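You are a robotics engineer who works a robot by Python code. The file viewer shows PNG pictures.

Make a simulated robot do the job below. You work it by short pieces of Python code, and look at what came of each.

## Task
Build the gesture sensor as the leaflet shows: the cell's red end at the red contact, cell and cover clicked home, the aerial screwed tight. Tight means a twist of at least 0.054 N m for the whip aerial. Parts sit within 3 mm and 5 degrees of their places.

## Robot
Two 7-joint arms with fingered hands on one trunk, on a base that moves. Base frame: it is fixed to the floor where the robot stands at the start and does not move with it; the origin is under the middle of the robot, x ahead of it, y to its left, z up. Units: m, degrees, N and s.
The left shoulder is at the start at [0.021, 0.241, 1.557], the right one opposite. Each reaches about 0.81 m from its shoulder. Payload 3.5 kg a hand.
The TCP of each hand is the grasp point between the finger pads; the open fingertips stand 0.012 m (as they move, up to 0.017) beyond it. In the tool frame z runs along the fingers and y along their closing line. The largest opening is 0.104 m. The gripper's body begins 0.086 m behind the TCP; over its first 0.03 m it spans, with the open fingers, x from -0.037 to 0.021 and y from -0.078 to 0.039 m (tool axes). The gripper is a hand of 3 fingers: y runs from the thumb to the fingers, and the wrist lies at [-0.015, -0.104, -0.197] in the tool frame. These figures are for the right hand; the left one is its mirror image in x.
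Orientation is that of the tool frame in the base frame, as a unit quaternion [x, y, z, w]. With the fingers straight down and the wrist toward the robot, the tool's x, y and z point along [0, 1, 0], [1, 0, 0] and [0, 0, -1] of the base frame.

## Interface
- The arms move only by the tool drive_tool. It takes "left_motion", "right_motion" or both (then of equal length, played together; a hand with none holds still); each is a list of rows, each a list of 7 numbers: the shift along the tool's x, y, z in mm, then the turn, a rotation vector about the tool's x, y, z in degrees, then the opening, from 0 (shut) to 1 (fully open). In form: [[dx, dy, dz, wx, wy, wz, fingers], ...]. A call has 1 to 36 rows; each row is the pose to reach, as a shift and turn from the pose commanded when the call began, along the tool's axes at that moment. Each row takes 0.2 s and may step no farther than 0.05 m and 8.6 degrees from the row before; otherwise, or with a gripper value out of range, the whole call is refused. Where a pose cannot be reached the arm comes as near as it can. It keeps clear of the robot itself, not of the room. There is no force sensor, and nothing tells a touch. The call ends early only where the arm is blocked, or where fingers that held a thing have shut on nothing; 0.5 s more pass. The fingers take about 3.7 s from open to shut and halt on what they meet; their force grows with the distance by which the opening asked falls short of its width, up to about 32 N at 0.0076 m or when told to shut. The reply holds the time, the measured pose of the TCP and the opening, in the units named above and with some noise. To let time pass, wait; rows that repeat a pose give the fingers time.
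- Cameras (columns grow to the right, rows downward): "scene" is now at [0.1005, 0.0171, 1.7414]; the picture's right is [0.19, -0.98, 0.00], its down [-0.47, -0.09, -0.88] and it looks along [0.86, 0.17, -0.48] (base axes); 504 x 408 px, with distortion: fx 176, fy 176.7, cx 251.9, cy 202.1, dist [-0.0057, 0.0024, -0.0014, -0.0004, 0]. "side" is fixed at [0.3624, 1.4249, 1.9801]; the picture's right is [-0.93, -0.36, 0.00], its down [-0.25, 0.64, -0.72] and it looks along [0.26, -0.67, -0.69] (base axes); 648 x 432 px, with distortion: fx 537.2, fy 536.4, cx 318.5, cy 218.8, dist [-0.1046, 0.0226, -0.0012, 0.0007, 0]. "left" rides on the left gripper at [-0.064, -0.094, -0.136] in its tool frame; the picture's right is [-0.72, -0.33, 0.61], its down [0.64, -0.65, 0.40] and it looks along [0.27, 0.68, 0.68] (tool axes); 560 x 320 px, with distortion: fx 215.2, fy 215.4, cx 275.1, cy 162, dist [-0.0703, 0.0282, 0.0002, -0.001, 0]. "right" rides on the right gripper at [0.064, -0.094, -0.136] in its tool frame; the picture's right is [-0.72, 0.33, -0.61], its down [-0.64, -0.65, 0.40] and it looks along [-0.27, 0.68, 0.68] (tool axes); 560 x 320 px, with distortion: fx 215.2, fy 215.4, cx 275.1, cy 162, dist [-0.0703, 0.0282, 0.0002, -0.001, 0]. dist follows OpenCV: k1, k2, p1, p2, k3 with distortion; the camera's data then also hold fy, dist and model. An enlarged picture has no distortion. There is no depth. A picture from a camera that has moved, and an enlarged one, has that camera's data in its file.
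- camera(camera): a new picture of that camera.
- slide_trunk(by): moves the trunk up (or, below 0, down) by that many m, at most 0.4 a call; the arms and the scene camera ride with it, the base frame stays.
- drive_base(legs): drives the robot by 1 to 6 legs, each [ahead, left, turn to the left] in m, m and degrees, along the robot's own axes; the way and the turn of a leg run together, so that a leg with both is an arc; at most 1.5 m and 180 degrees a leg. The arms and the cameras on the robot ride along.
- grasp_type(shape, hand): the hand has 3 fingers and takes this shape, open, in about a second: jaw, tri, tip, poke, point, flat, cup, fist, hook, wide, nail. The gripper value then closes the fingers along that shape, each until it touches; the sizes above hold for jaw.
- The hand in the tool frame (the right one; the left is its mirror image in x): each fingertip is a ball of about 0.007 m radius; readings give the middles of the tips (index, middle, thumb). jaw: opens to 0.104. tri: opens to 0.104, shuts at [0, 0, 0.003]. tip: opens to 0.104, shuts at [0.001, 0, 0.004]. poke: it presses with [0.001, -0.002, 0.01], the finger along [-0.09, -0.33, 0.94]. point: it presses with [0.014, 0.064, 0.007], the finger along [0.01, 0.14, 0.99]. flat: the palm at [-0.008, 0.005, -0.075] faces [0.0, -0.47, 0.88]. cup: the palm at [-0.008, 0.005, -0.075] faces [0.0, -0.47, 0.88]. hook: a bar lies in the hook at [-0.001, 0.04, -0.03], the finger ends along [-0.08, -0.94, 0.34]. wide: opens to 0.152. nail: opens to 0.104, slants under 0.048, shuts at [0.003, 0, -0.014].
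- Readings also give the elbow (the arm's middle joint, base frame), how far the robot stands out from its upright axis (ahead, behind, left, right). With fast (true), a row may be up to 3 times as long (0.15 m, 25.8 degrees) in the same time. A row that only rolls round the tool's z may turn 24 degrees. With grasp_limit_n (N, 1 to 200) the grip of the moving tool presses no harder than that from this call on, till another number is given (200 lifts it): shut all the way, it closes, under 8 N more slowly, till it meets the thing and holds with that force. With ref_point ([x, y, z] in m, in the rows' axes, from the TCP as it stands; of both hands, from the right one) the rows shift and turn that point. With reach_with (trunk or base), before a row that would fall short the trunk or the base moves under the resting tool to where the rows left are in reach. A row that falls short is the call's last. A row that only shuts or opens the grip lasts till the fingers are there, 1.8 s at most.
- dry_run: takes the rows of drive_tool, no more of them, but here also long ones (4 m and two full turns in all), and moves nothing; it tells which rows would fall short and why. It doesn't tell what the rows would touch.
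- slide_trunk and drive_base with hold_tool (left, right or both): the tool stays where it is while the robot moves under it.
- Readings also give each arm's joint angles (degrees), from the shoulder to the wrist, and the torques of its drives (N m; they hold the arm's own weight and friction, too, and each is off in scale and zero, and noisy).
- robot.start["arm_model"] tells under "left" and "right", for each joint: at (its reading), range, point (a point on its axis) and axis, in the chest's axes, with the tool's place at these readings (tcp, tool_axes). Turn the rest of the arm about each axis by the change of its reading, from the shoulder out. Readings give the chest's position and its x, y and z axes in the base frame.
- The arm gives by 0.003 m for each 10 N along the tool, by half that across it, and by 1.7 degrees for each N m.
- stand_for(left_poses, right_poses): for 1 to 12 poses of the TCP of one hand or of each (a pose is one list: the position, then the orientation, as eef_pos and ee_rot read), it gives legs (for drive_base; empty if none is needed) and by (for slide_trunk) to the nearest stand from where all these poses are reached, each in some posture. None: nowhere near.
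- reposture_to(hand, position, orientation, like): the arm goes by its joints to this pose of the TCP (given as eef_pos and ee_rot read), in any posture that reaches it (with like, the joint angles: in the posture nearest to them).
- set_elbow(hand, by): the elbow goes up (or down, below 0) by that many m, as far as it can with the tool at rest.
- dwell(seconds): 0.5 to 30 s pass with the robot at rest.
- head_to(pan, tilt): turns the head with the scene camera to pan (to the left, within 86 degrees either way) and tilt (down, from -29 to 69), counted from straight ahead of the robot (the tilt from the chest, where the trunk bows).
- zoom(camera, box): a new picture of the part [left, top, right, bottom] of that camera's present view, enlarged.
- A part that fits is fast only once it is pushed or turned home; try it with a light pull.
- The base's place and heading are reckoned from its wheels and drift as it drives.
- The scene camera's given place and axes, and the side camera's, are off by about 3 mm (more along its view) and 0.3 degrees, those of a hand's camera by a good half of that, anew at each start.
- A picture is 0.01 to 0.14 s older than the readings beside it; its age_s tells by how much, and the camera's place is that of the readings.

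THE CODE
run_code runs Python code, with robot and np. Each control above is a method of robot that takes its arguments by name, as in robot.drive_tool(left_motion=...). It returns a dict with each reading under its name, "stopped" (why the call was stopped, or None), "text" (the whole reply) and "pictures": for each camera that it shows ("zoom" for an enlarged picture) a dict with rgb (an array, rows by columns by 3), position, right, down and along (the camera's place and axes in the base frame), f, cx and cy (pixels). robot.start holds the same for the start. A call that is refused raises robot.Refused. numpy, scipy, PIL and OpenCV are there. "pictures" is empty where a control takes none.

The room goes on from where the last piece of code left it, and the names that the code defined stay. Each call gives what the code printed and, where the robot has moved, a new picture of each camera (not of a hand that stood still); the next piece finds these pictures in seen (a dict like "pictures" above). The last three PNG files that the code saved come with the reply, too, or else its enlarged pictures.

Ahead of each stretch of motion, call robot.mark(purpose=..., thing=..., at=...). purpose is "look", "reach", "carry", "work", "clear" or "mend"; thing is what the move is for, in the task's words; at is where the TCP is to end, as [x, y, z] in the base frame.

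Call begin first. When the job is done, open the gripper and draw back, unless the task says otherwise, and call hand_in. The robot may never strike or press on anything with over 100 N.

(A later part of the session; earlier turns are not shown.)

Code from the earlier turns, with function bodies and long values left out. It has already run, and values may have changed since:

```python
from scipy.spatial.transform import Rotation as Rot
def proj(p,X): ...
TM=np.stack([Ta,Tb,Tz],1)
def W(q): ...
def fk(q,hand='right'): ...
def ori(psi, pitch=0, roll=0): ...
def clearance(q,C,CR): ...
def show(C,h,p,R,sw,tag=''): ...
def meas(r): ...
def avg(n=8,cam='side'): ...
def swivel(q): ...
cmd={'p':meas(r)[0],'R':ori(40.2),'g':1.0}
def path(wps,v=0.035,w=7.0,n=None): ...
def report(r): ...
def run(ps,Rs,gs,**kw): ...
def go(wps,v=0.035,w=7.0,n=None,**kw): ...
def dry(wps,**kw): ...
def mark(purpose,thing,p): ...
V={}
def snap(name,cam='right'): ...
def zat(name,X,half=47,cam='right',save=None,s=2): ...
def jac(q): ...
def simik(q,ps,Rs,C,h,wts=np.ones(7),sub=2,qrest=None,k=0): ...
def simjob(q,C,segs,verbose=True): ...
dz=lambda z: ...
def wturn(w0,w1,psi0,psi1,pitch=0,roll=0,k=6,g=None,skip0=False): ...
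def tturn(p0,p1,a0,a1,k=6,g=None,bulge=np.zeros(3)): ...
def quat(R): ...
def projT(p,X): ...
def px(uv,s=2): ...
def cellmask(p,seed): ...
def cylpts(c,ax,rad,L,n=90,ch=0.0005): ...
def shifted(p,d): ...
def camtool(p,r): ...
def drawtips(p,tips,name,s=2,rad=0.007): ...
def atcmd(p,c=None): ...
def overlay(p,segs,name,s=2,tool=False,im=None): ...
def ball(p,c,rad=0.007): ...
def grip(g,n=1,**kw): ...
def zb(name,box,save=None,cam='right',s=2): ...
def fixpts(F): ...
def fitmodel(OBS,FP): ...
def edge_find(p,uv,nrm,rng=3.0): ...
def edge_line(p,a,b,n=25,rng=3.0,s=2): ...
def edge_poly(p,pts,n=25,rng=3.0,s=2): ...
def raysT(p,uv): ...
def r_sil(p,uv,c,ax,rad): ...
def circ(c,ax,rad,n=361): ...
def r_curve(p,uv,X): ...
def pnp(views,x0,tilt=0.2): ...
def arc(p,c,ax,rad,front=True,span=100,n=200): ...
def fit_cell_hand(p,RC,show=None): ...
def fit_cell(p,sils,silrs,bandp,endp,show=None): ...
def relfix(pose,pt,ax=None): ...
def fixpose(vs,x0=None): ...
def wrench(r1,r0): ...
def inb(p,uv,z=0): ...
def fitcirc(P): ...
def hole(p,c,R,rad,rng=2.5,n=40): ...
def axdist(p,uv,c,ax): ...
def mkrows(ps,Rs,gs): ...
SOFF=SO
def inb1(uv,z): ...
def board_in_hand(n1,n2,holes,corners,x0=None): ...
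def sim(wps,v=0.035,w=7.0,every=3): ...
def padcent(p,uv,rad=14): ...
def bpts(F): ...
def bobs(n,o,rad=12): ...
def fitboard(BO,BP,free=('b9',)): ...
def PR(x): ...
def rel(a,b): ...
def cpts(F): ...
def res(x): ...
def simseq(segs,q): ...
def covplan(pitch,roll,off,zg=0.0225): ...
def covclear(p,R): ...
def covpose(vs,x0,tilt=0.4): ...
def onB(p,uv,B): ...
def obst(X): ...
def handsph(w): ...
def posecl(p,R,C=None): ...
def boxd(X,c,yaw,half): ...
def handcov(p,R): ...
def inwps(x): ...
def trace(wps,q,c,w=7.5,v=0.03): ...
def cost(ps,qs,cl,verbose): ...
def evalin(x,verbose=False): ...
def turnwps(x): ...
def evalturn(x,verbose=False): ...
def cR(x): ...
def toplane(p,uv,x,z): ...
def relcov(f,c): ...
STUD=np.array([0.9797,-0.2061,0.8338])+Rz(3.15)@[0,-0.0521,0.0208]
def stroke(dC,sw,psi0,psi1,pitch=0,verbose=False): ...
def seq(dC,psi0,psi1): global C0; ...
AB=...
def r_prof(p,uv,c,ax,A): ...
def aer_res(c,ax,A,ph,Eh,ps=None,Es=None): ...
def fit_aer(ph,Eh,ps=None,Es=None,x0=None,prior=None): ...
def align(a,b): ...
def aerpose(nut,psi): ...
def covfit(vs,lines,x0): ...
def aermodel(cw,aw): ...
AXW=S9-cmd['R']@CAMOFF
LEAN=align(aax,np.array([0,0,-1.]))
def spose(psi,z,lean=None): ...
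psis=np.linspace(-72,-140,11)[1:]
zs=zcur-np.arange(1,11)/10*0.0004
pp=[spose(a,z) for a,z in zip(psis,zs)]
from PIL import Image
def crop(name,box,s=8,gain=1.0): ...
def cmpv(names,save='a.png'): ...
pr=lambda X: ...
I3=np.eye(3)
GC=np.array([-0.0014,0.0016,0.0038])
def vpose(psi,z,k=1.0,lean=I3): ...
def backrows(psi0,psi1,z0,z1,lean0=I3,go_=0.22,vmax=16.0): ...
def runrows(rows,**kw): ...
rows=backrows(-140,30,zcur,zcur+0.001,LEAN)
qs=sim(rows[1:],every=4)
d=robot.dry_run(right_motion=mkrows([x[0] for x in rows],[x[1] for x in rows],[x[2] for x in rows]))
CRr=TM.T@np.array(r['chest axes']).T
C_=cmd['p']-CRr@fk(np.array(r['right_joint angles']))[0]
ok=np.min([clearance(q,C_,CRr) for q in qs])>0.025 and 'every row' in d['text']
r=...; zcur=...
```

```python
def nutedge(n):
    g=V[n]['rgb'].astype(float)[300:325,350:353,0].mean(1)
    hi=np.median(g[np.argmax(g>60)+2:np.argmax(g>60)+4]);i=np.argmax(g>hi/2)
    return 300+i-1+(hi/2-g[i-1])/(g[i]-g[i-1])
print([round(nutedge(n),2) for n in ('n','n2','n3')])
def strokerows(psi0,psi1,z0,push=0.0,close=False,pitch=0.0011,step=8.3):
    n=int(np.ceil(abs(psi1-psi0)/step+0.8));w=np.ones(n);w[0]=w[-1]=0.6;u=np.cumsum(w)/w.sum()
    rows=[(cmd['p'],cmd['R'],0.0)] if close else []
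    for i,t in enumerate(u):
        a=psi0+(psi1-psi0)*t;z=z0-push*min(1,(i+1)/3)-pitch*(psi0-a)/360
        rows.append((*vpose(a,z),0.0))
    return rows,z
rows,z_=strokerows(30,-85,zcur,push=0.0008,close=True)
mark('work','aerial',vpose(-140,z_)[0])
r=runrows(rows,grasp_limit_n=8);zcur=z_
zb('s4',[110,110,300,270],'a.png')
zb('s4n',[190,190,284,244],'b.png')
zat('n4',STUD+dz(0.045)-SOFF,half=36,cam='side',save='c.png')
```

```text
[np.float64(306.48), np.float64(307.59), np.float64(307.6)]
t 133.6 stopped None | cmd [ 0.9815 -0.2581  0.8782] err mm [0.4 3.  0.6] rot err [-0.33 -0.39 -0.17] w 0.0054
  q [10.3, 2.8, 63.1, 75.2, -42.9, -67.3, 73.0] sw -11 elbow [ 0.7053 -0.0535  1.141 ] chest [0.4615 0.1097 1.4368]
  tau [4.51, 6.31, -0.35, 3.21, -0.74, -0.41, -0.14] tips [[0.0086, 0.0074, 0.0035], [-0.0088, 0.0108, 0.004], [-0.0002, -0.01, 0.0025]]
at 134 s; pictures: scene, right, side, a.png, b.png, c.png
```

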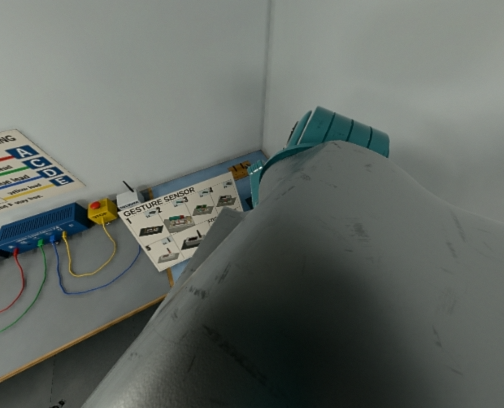

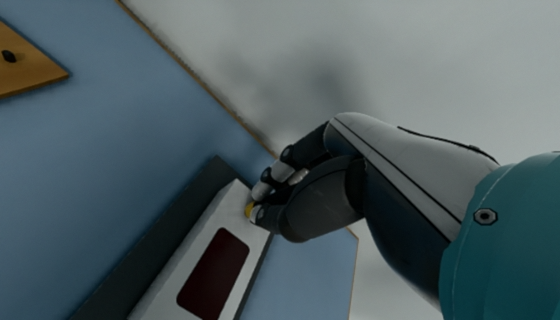

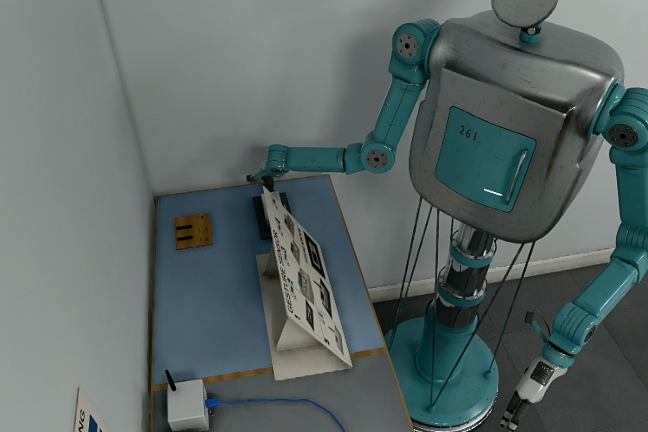

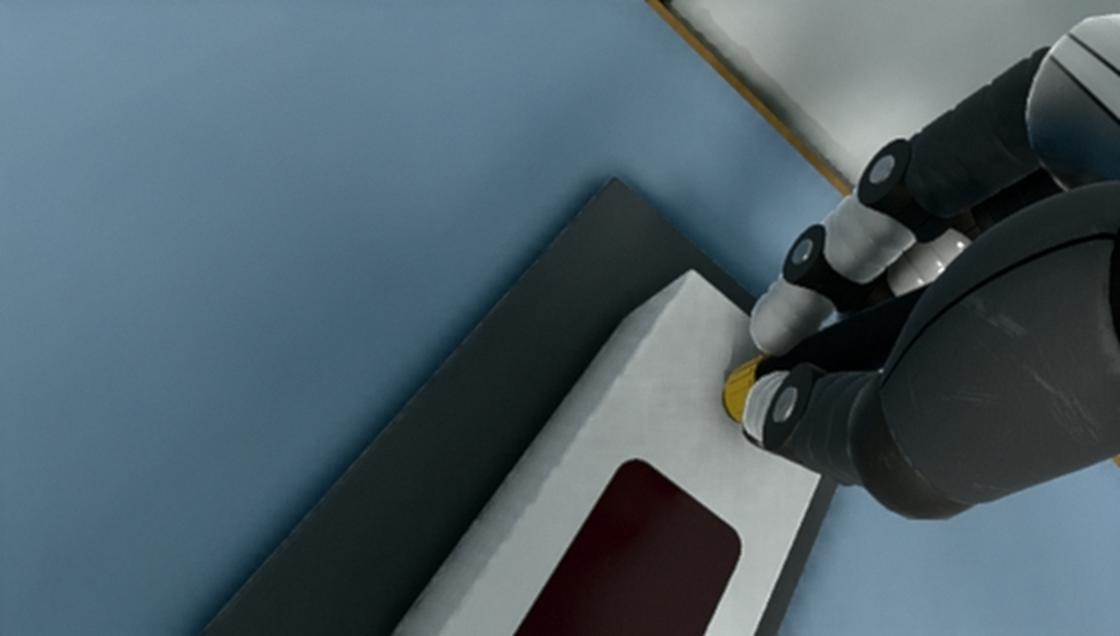

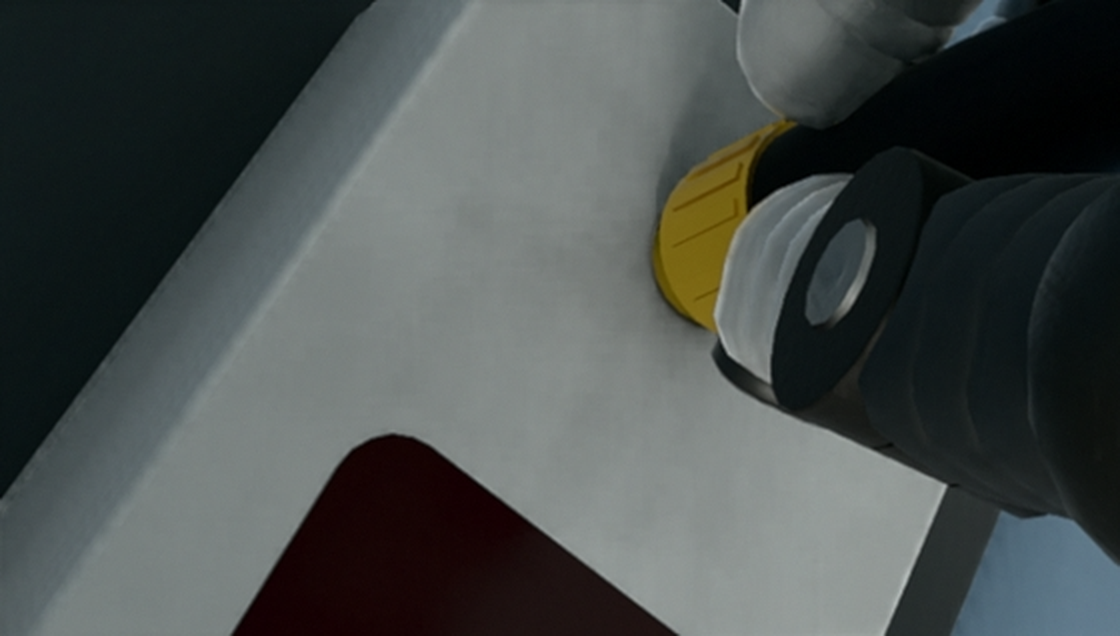

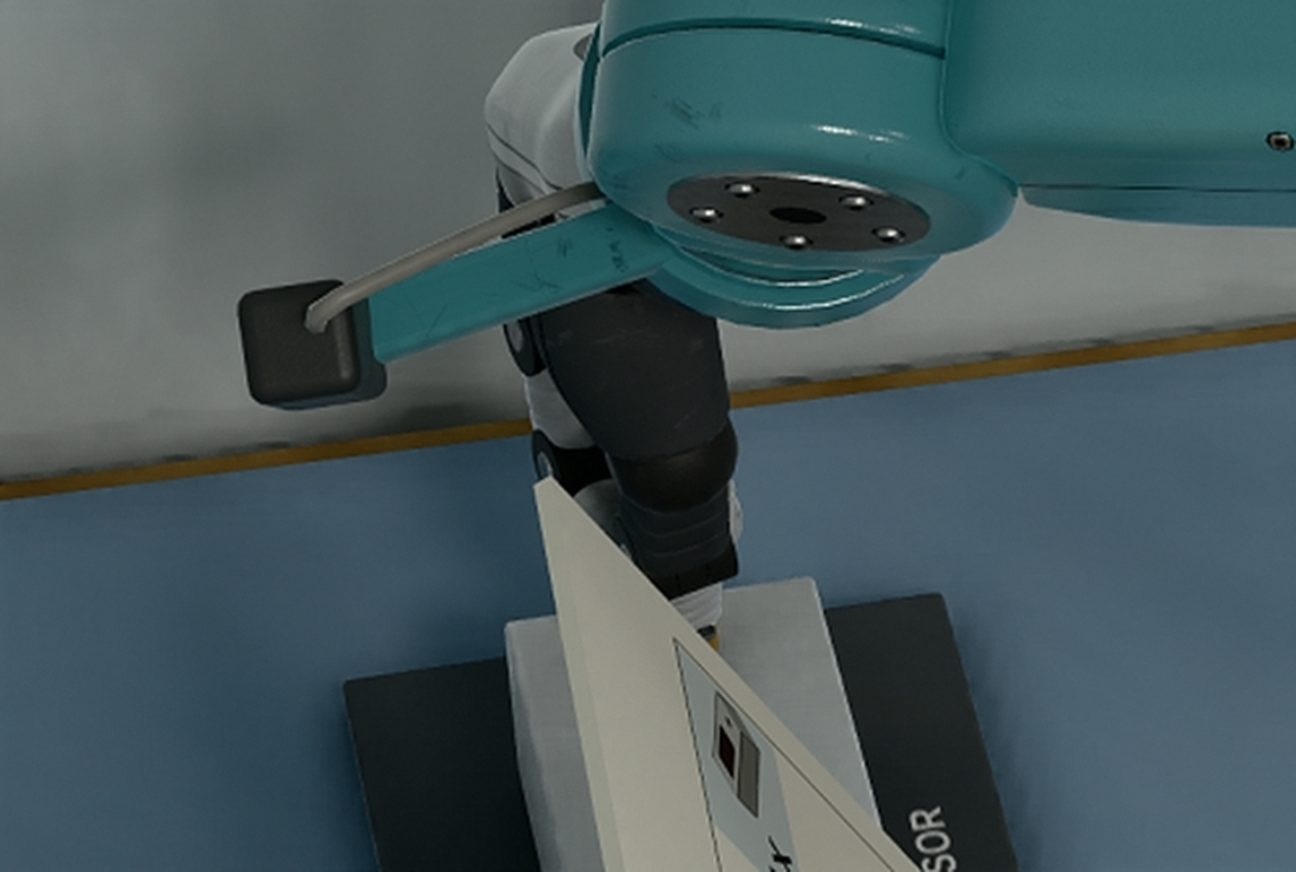

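```python
rows,z_=strokerows(-85,-140,zcur)
r=runrows(rows);zcur=z_
zb('s5n',[190,190,284,244])
zat('n5',STUD+dz(0.045)-SOFF,half=36,cam='side',save='c.png')
print([round(nutedge(n),2) for n in ('n','n2','n3','n5')])
def cmpn(names,save='b.png'):
    ims=[crop(n,[310,50,410,175],s=4) for n in names]
    Image.fromarray(np.hstack(ims)).save(save)
cmpn(['s3n','s4n','s5n']);cmpv(['n','n2','n5'])
```

```text
t 135.6 stopped None | cmd [ 0.9824 -0.2598  0.878 ] err mm [ 0.4  1.4 -0.1] rot err [-0.31 -0.18 -0.3 ] w 0.0035
  q [29.2, 22.1, 74.1, 37.9, -56.6, -86.4, 122.6] sw -29 elbow [ 0.8241 -0.0802  1.2035] chest [0.4613 0.1095 1.4368]
  tau [8.01, 6.85, -1.76, 1.65, -0.29, -0.91, -0.18] tips [[0.0078, 0.0067, 0.0046], [-0.0095, 0.0098, 0.0038], [0.0004, -0.0114, 0.0037]]
[np.float64(306.48), np.float64(307.59), np.float64(307.6), np.float64(308.78)]
at 136 s; pictures: scene, right, side, c.png, b.png, a.png
```

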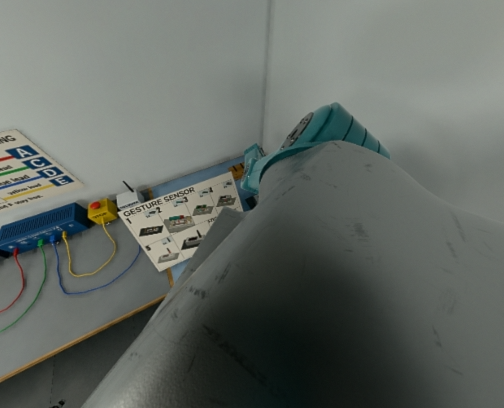

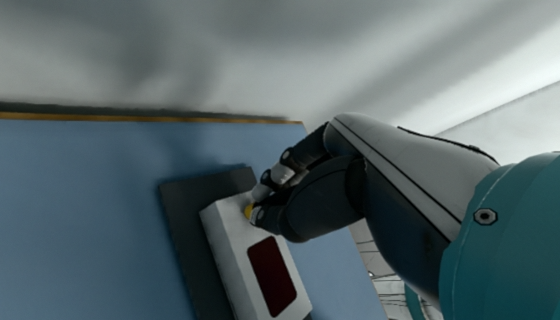

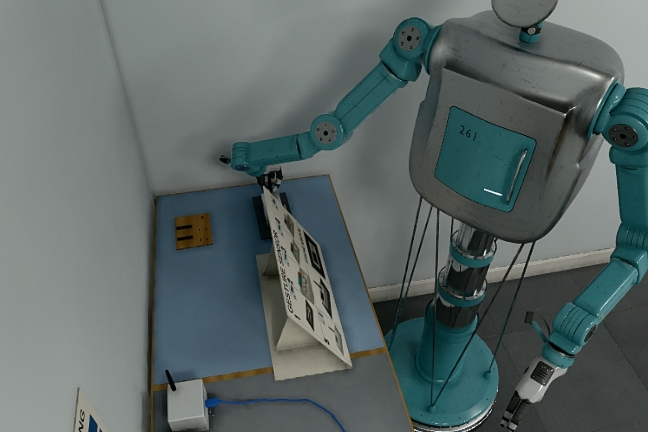

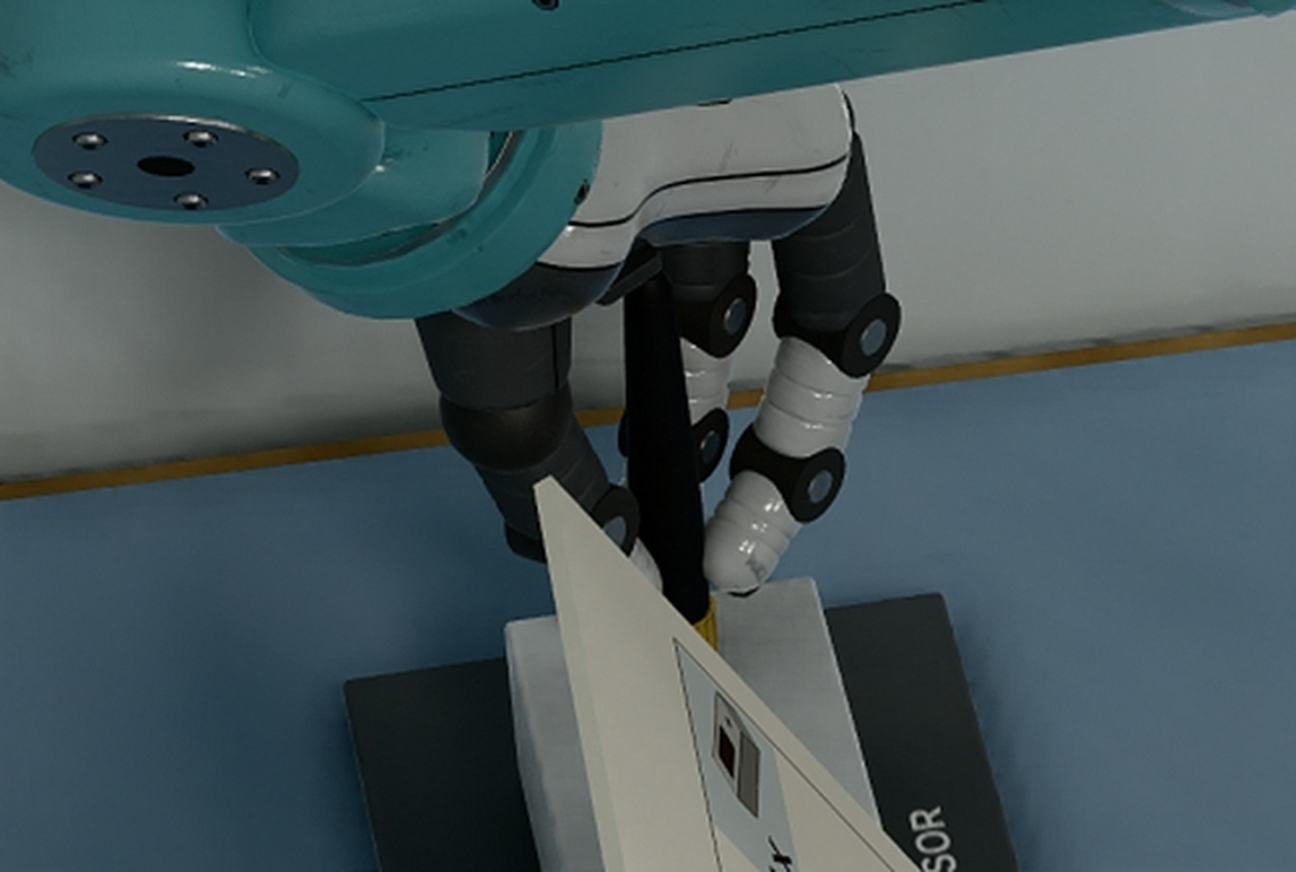

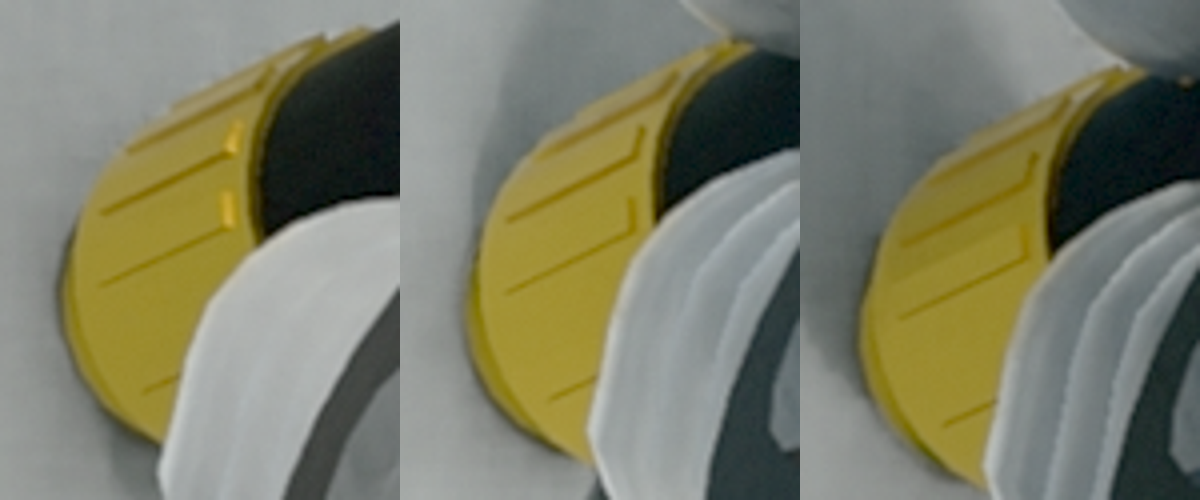

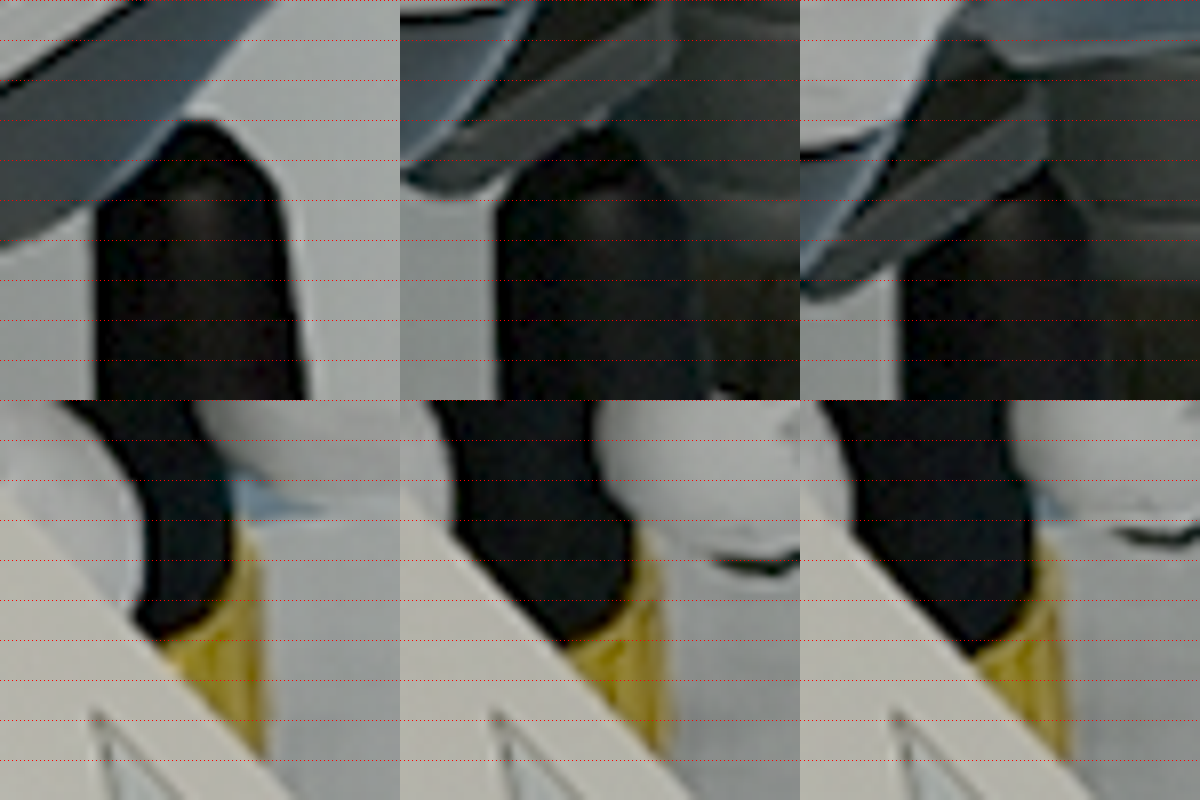

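```python
rows=backrows(-140,30,zcur,zcur+0.0006)
mark('reach','aerial',rows[-1][0])
r=runrows(rows);zcur+=0.0006
zb('s6n',[190,190,284,244]);zat('n6',STUD+dz(0.045)-SOFF,half=36,cam='side')
print('nut edge',round(nutedge('n6'),2))
if not r['stopped'] and abs(nutedge('n6')-nutedge('n5'))<0.6:
    rows,z_=strokerows(30,-45,zcur,push=0.0008,close=True)
    mark('work','aerial',vpose(-140,z_)[0])
    r=runrows(rows,grasp_limit_n=8);zcur=z_
    zb('s7n',[190,190,284,244],'a.png')
    zat('n7',STUD+dz(0.045)-SOFF,half=36,cam='side',save='c.png')
    cmpn(['s6n','s7n'])
```

```text
t 140.6 stopped None | cmd [ 0.9782 -0.2594  0.8786] err mm [0.8 1.1 1.2] rot err [-0.09 -0.4  -0.13] w 0.0187
  q [-35.0, 37.6, 27.8, 66.2, 94.9, -31.8, -61.7] sw 81 elbow [ 0.6667 -0.2832  1.2337] chest [0.4611 0.1094 1.4376]
  tau [0.99, 8.91, 2.93, 1.34, 0.55, 0.18, -0.08] tips [[0.0103, 0.0159, 0.0042], [-0.0098, 0.0158, 0.0037], [-0.0001, -0.0166, 0.0036]]
nut edge 308.7
t 144.0 stopped None | cmd [ 0.9801 -0.2577  0.8776] err mm [0.5 2.  0.8] rot err [ 0.04 -0.34  0.09] w 0.0063
  q [-9.1, 4.2, 53.7, 85.0, -12.2, -51.6, 39.8] sw 16 elbow [ 0.6327 -0.1166  1.1407] chest [0.4614 0.1096 1.4376]
  tau [2.21, 4.86, 0.69, 3.63, -0.07, 0.24, -0.14] tips [[0.0088, 0.0081, 0.0035], [-0.0087, 0.0102, 0.0036], [0.0, -0.0104, 0.0014]]
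at 144 s; pictures: scene, right, side, a.png, c.png, b.png
```

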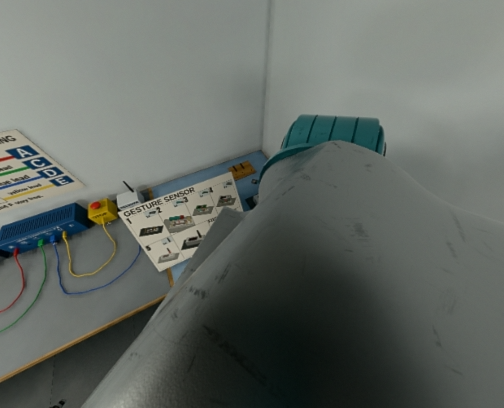

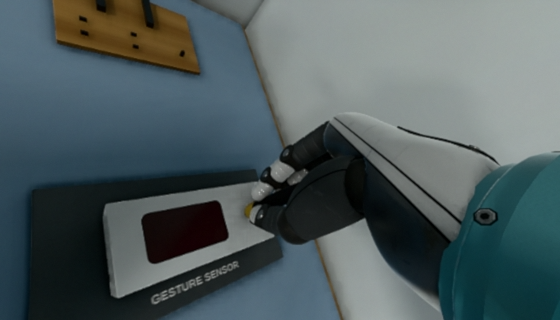

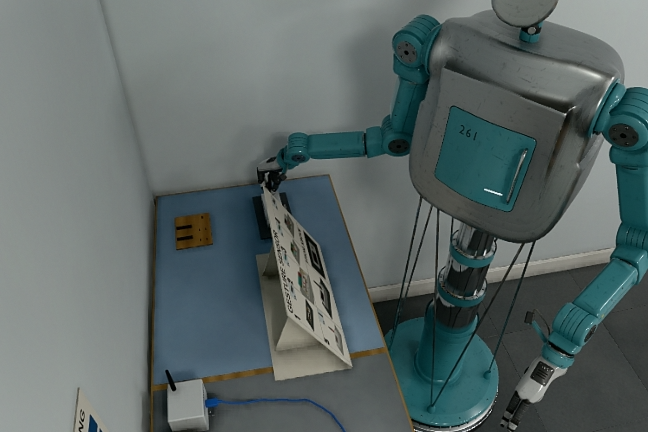

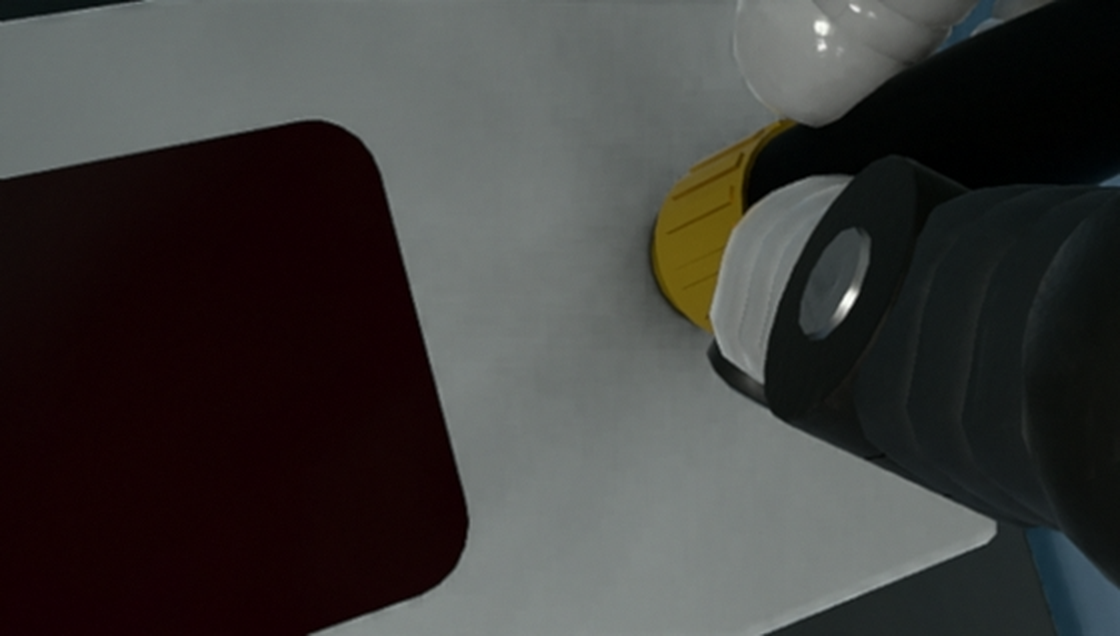

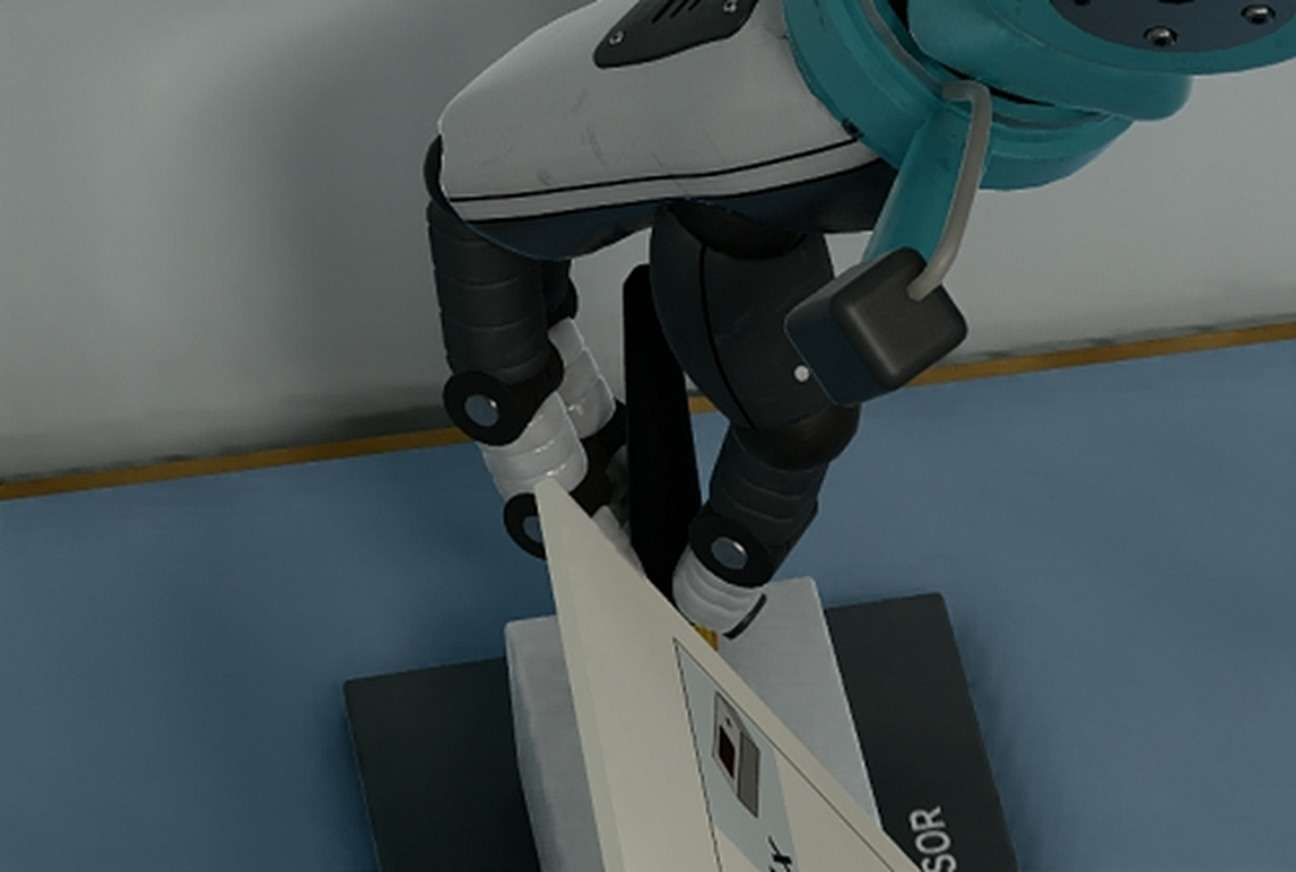

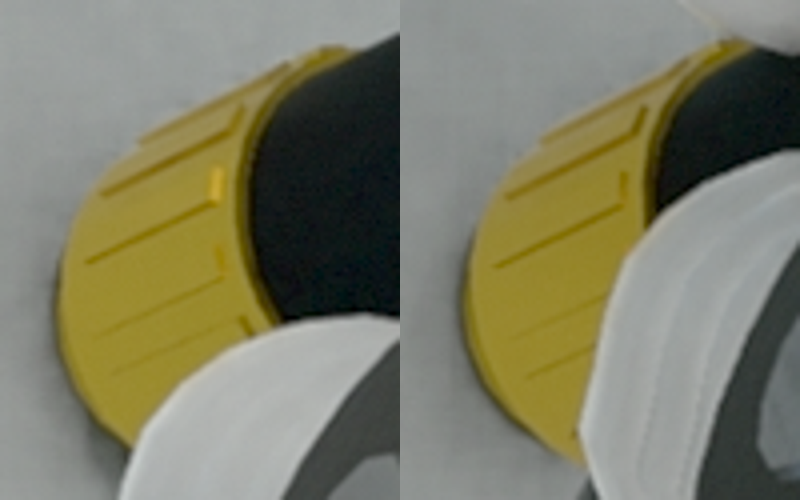

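```python
rows,z_=strokerows(-45,-140,zcur)
r=runrows(rows);zcur=z_
zb('s8n',[190,190,284,244],'a.png')
zat('n8',STUD+dz(0.045)-SOFF,half=36,cam='side',save='c.png')
print([round(nutedge(n),2) for n in ('n','n2','n3','n5','n6','n8')])
cmpn(['s6n','s7n','s8n'])
```

```text
t 146.9 stopped None | cmd [ 0.9824 -0.2598  0.8773] err mm [0.3 2.5 0.6] rot err [-0.47 -0.2   0.17] w 0.0064
  q [29.1, 22.0, 74.0, 37.6, -56.7, -85.9, 122.8] sw -29 elbow [ 0.8214 -0.0795  1.2045] chest [0.461  0.1093 1.4376]
  tau [8.56, 8.53, -2.29, 2.48, -0.33, -0.25, -0.09] tips [[0.0094, 0.0072, 0.0039], [-0.0087, 0.0102, 0.0036], [0.0, -0.0104, 0.0014]]
[np.float64(306.48), np.float64(307.59), np.float64(307.6), np.float64(308.78), np.float64(308.7), np.float64(309.63)]
at 147 s; pictures: scene, right, side, a.png, c.png, b.png
```

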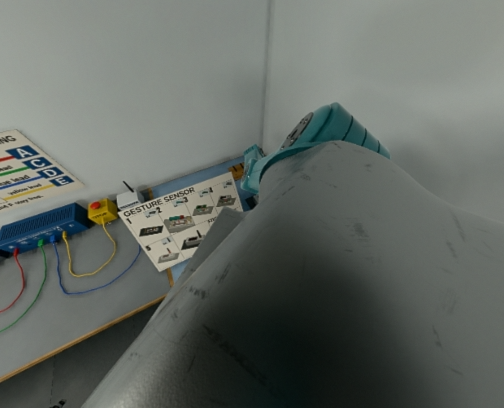

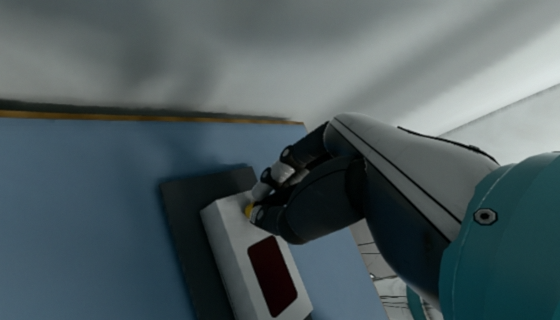

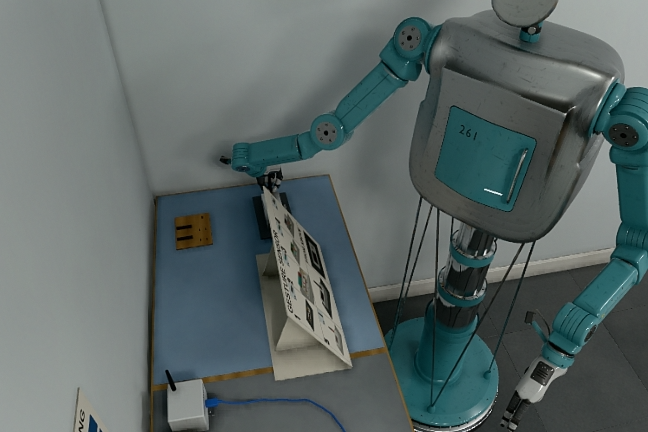

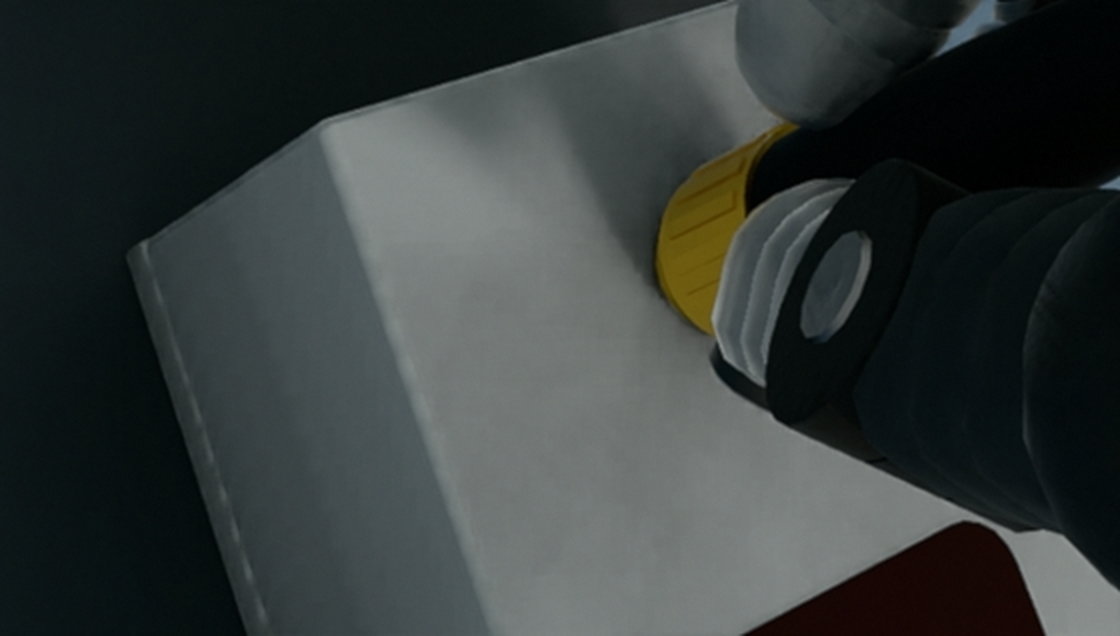

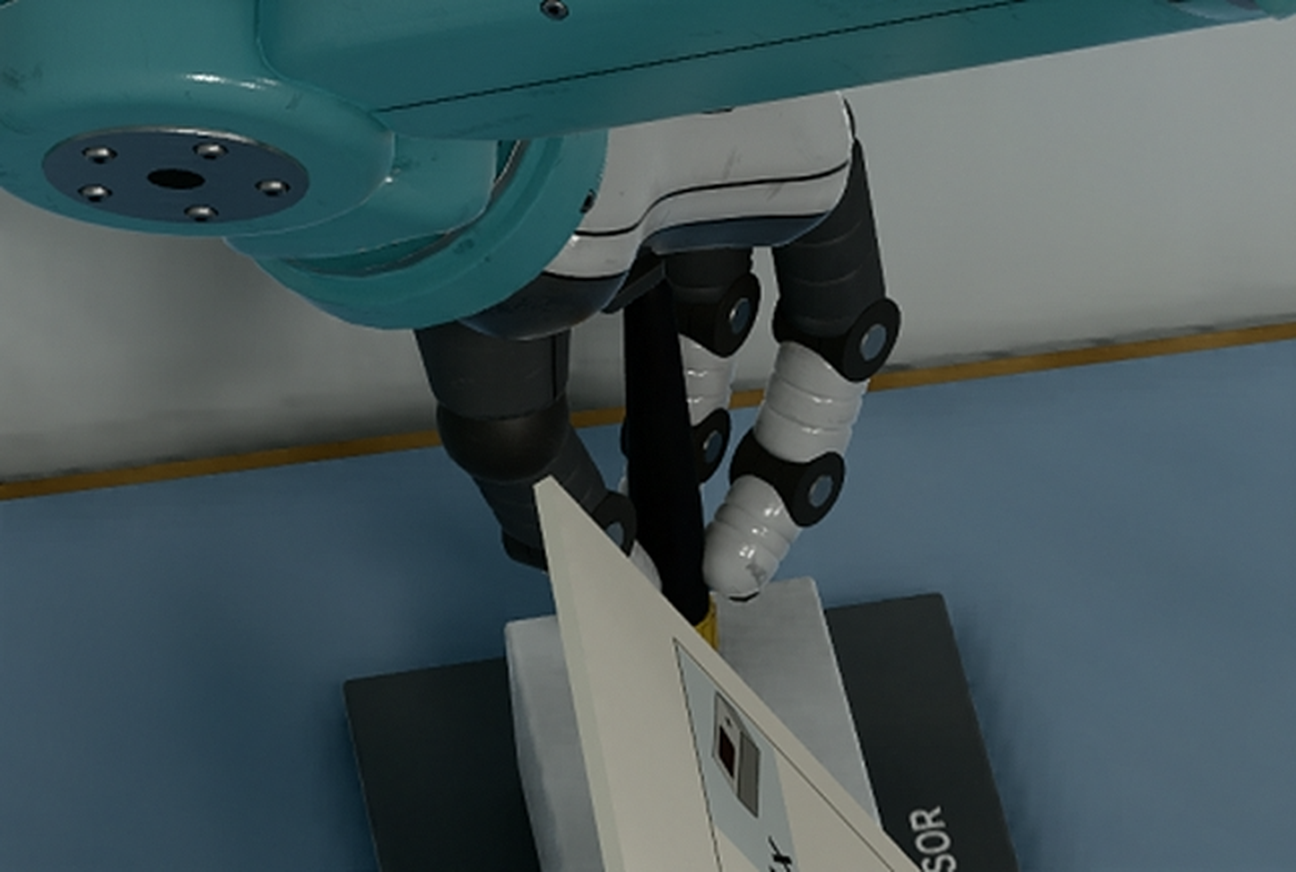

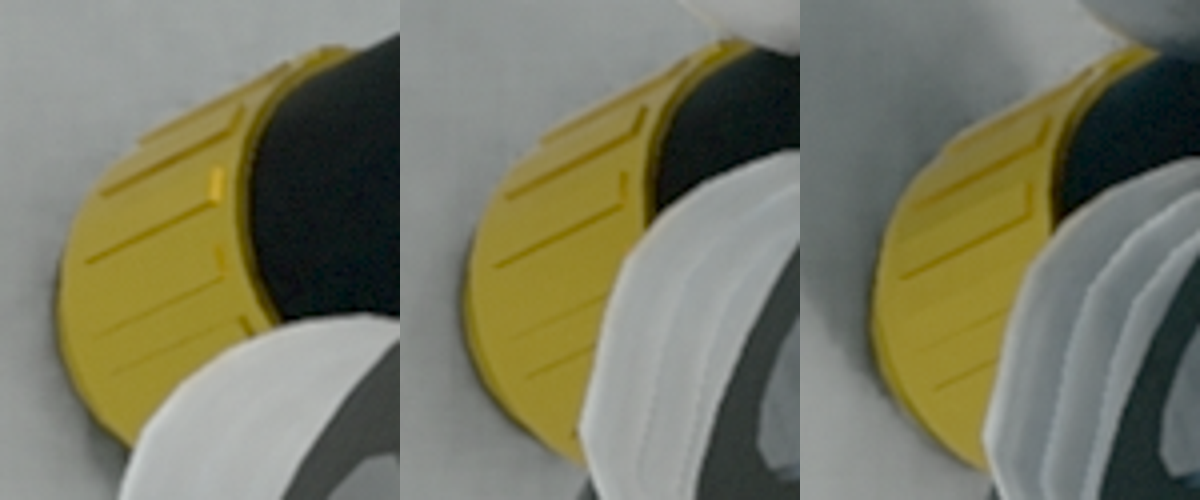

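```python
rows=backrows(-140,30,zcur,zcur+0.0008)
mark('reach','aerial',rows[-1][0])
r=runrows(rows);zcur+=0.0008
zb('s9n',[190,190,284,244]);zat('n9',STUD+dz(0.045)-SOFF,half=36,cam='side')
print('nut edge',round(nutedge('n9'),2))
if not r['stopped'] and abs(nutedge('n9')-nutedge('n8'))<0.6:
    rows,z_=strokerows(30,-45,zcur,push=0.0008,close=True)
    mark('work','aerial',vpose(-140,z_)[0])
    r=runrows(rows,grasp_limit_n=8);zcur=z_
    zb('s10n',[190,190,284,244],'a.png')
    zat('n10',STUD+dz(0.045)-SOFF,half=36,cam='side',save='c.png')
    cmpn(['s9n','s10n'])
```

```text
t 151.2 stopped None | cmd [ 0.9782 -0.2594  0.8781] err mm [-1.   1.8 -0.4] rot err [-0.09 -0.24  0.23] w 0.0175
  q [-34.6, 37.2, 28.3, 65.9, 94.7, -32.5, -62.3] sw 81 elbow [ 0.6654 -0.283   1.2298] chest [0.4609 0.1094 1.4373]
  tau [0.49, 9.19, 2.72, 0.54, 0.42, 0.37, -0.13] tips [[0.0084, 0.0159, 0.0039], [-0.0087, 0.0159, 0.0042], [0.0001, -0.015, 0.0027]]
nut edge 309.62
t 154.8 stopped None | cmd [ 0.9801 -0.2577  0.8771] err mm [-0.7  2.5  0. ] rot err [-0.34 -0.04  0.09] w 0.007
  q [-8.6, 4.1, 53.7, 84.6, -13.1, -51.5, 39.9] sw 15 elbow [ 0.6361 -0.1147  1.1393] chest [0.461  0.1097 1.4373]
  tau [2.55, 5.59, 0.43, 4.13, -0.23, 0.25, -0.26] tips [[0.0096, 0.0082, 0.0024], [-0.0091, 0.0117, 0.0039], [-0.0001, -0.0107, 0.0028]]
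at 155 s; pictures: scene, right, side, a.png, c.png, b.png
```

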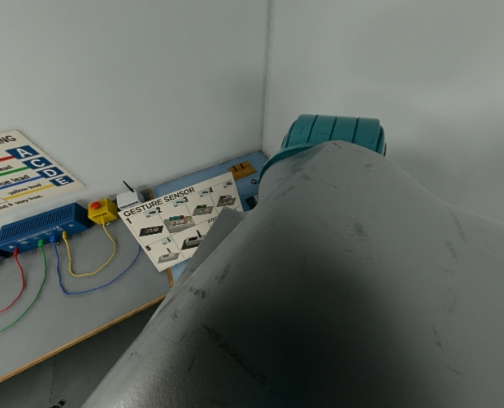

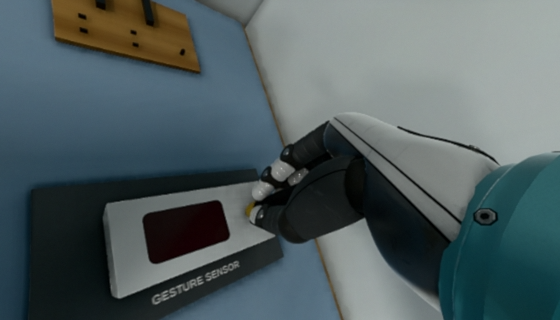

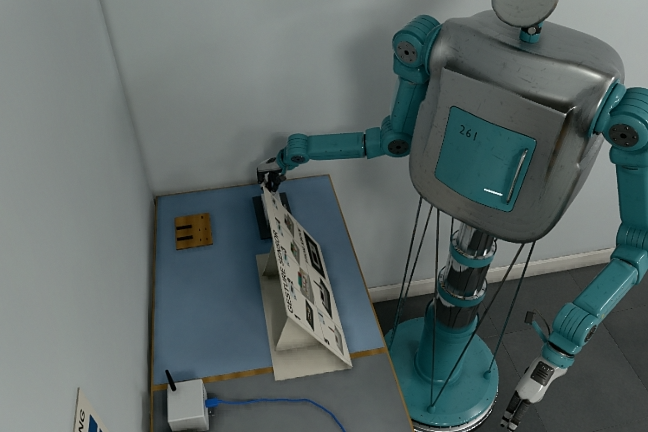

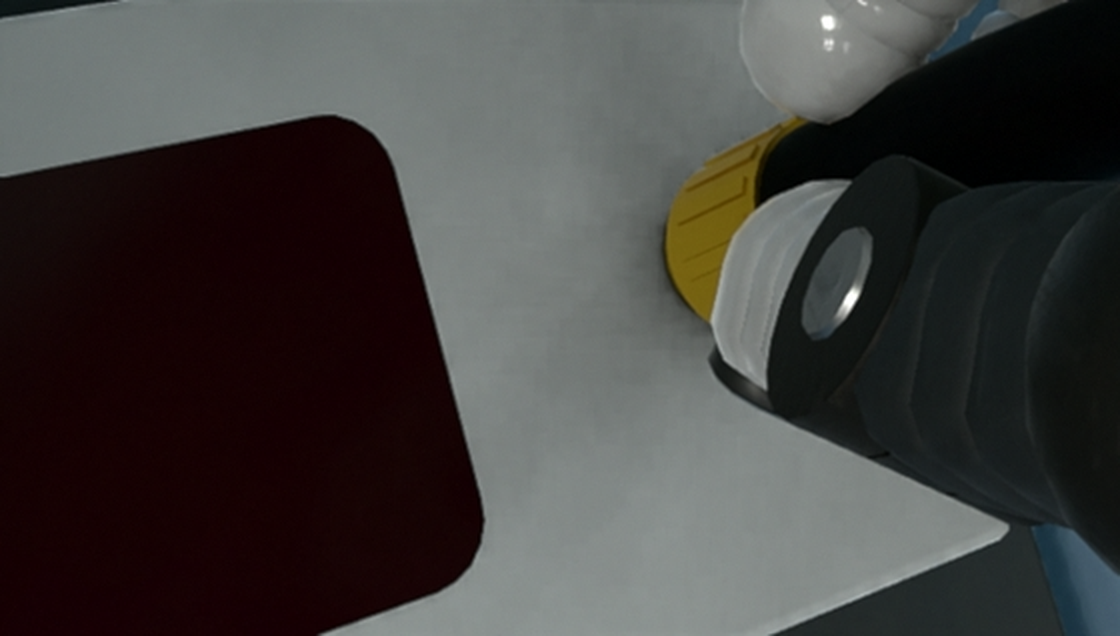

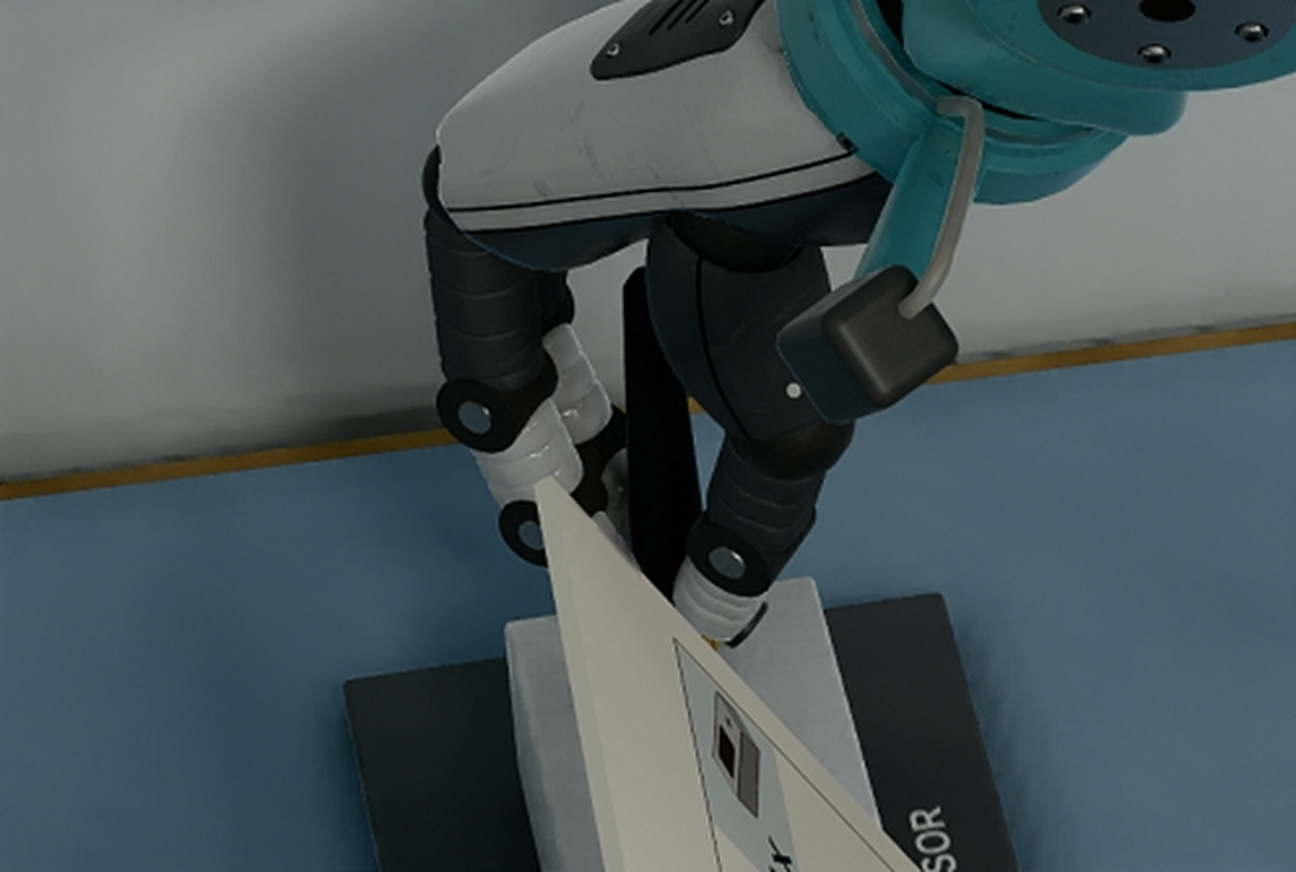

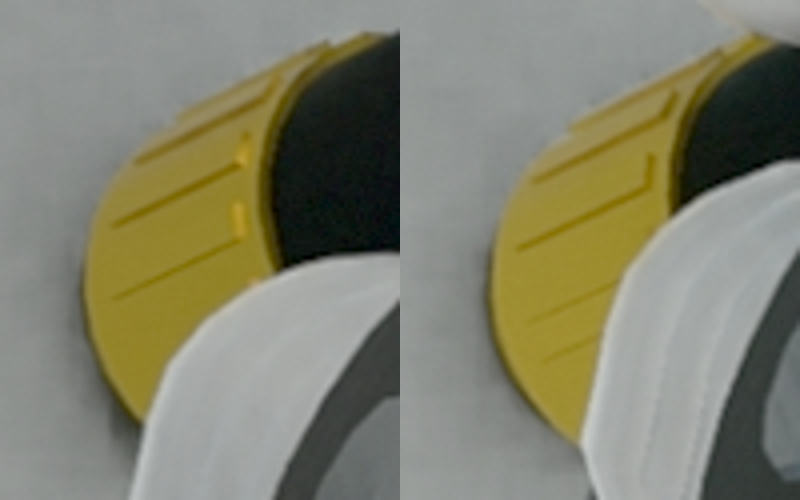

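```python
def topedge(n,cols=(318,322)):
    g=V[n]['rgb'].astype(float)[127:142,cols[0]:cols[1]].mean(2)
    out=[]
    for c in g.T:
        hi=np.median(c[:3]);i=np.argmax(c<hi/2);out.append(127+i-1+(c[i-1]-hi/2)/(c[i-1]-c[i]))
    return np.round(out,2)
print(topedge('n7'),topedge('n10'))
cmpv(['n','n7','n10'])
c1=robot.camera(camera='right');print([k for k in c1.keys()]);print(c1['text'][:600])
```

```text
[132.77 132.18 131.85 131.78] [133.67 133.25 132.83 132.67]
['stopped', 'text', 'taken', 'pictures']
taken
at 155 s; pictures: a.png
```

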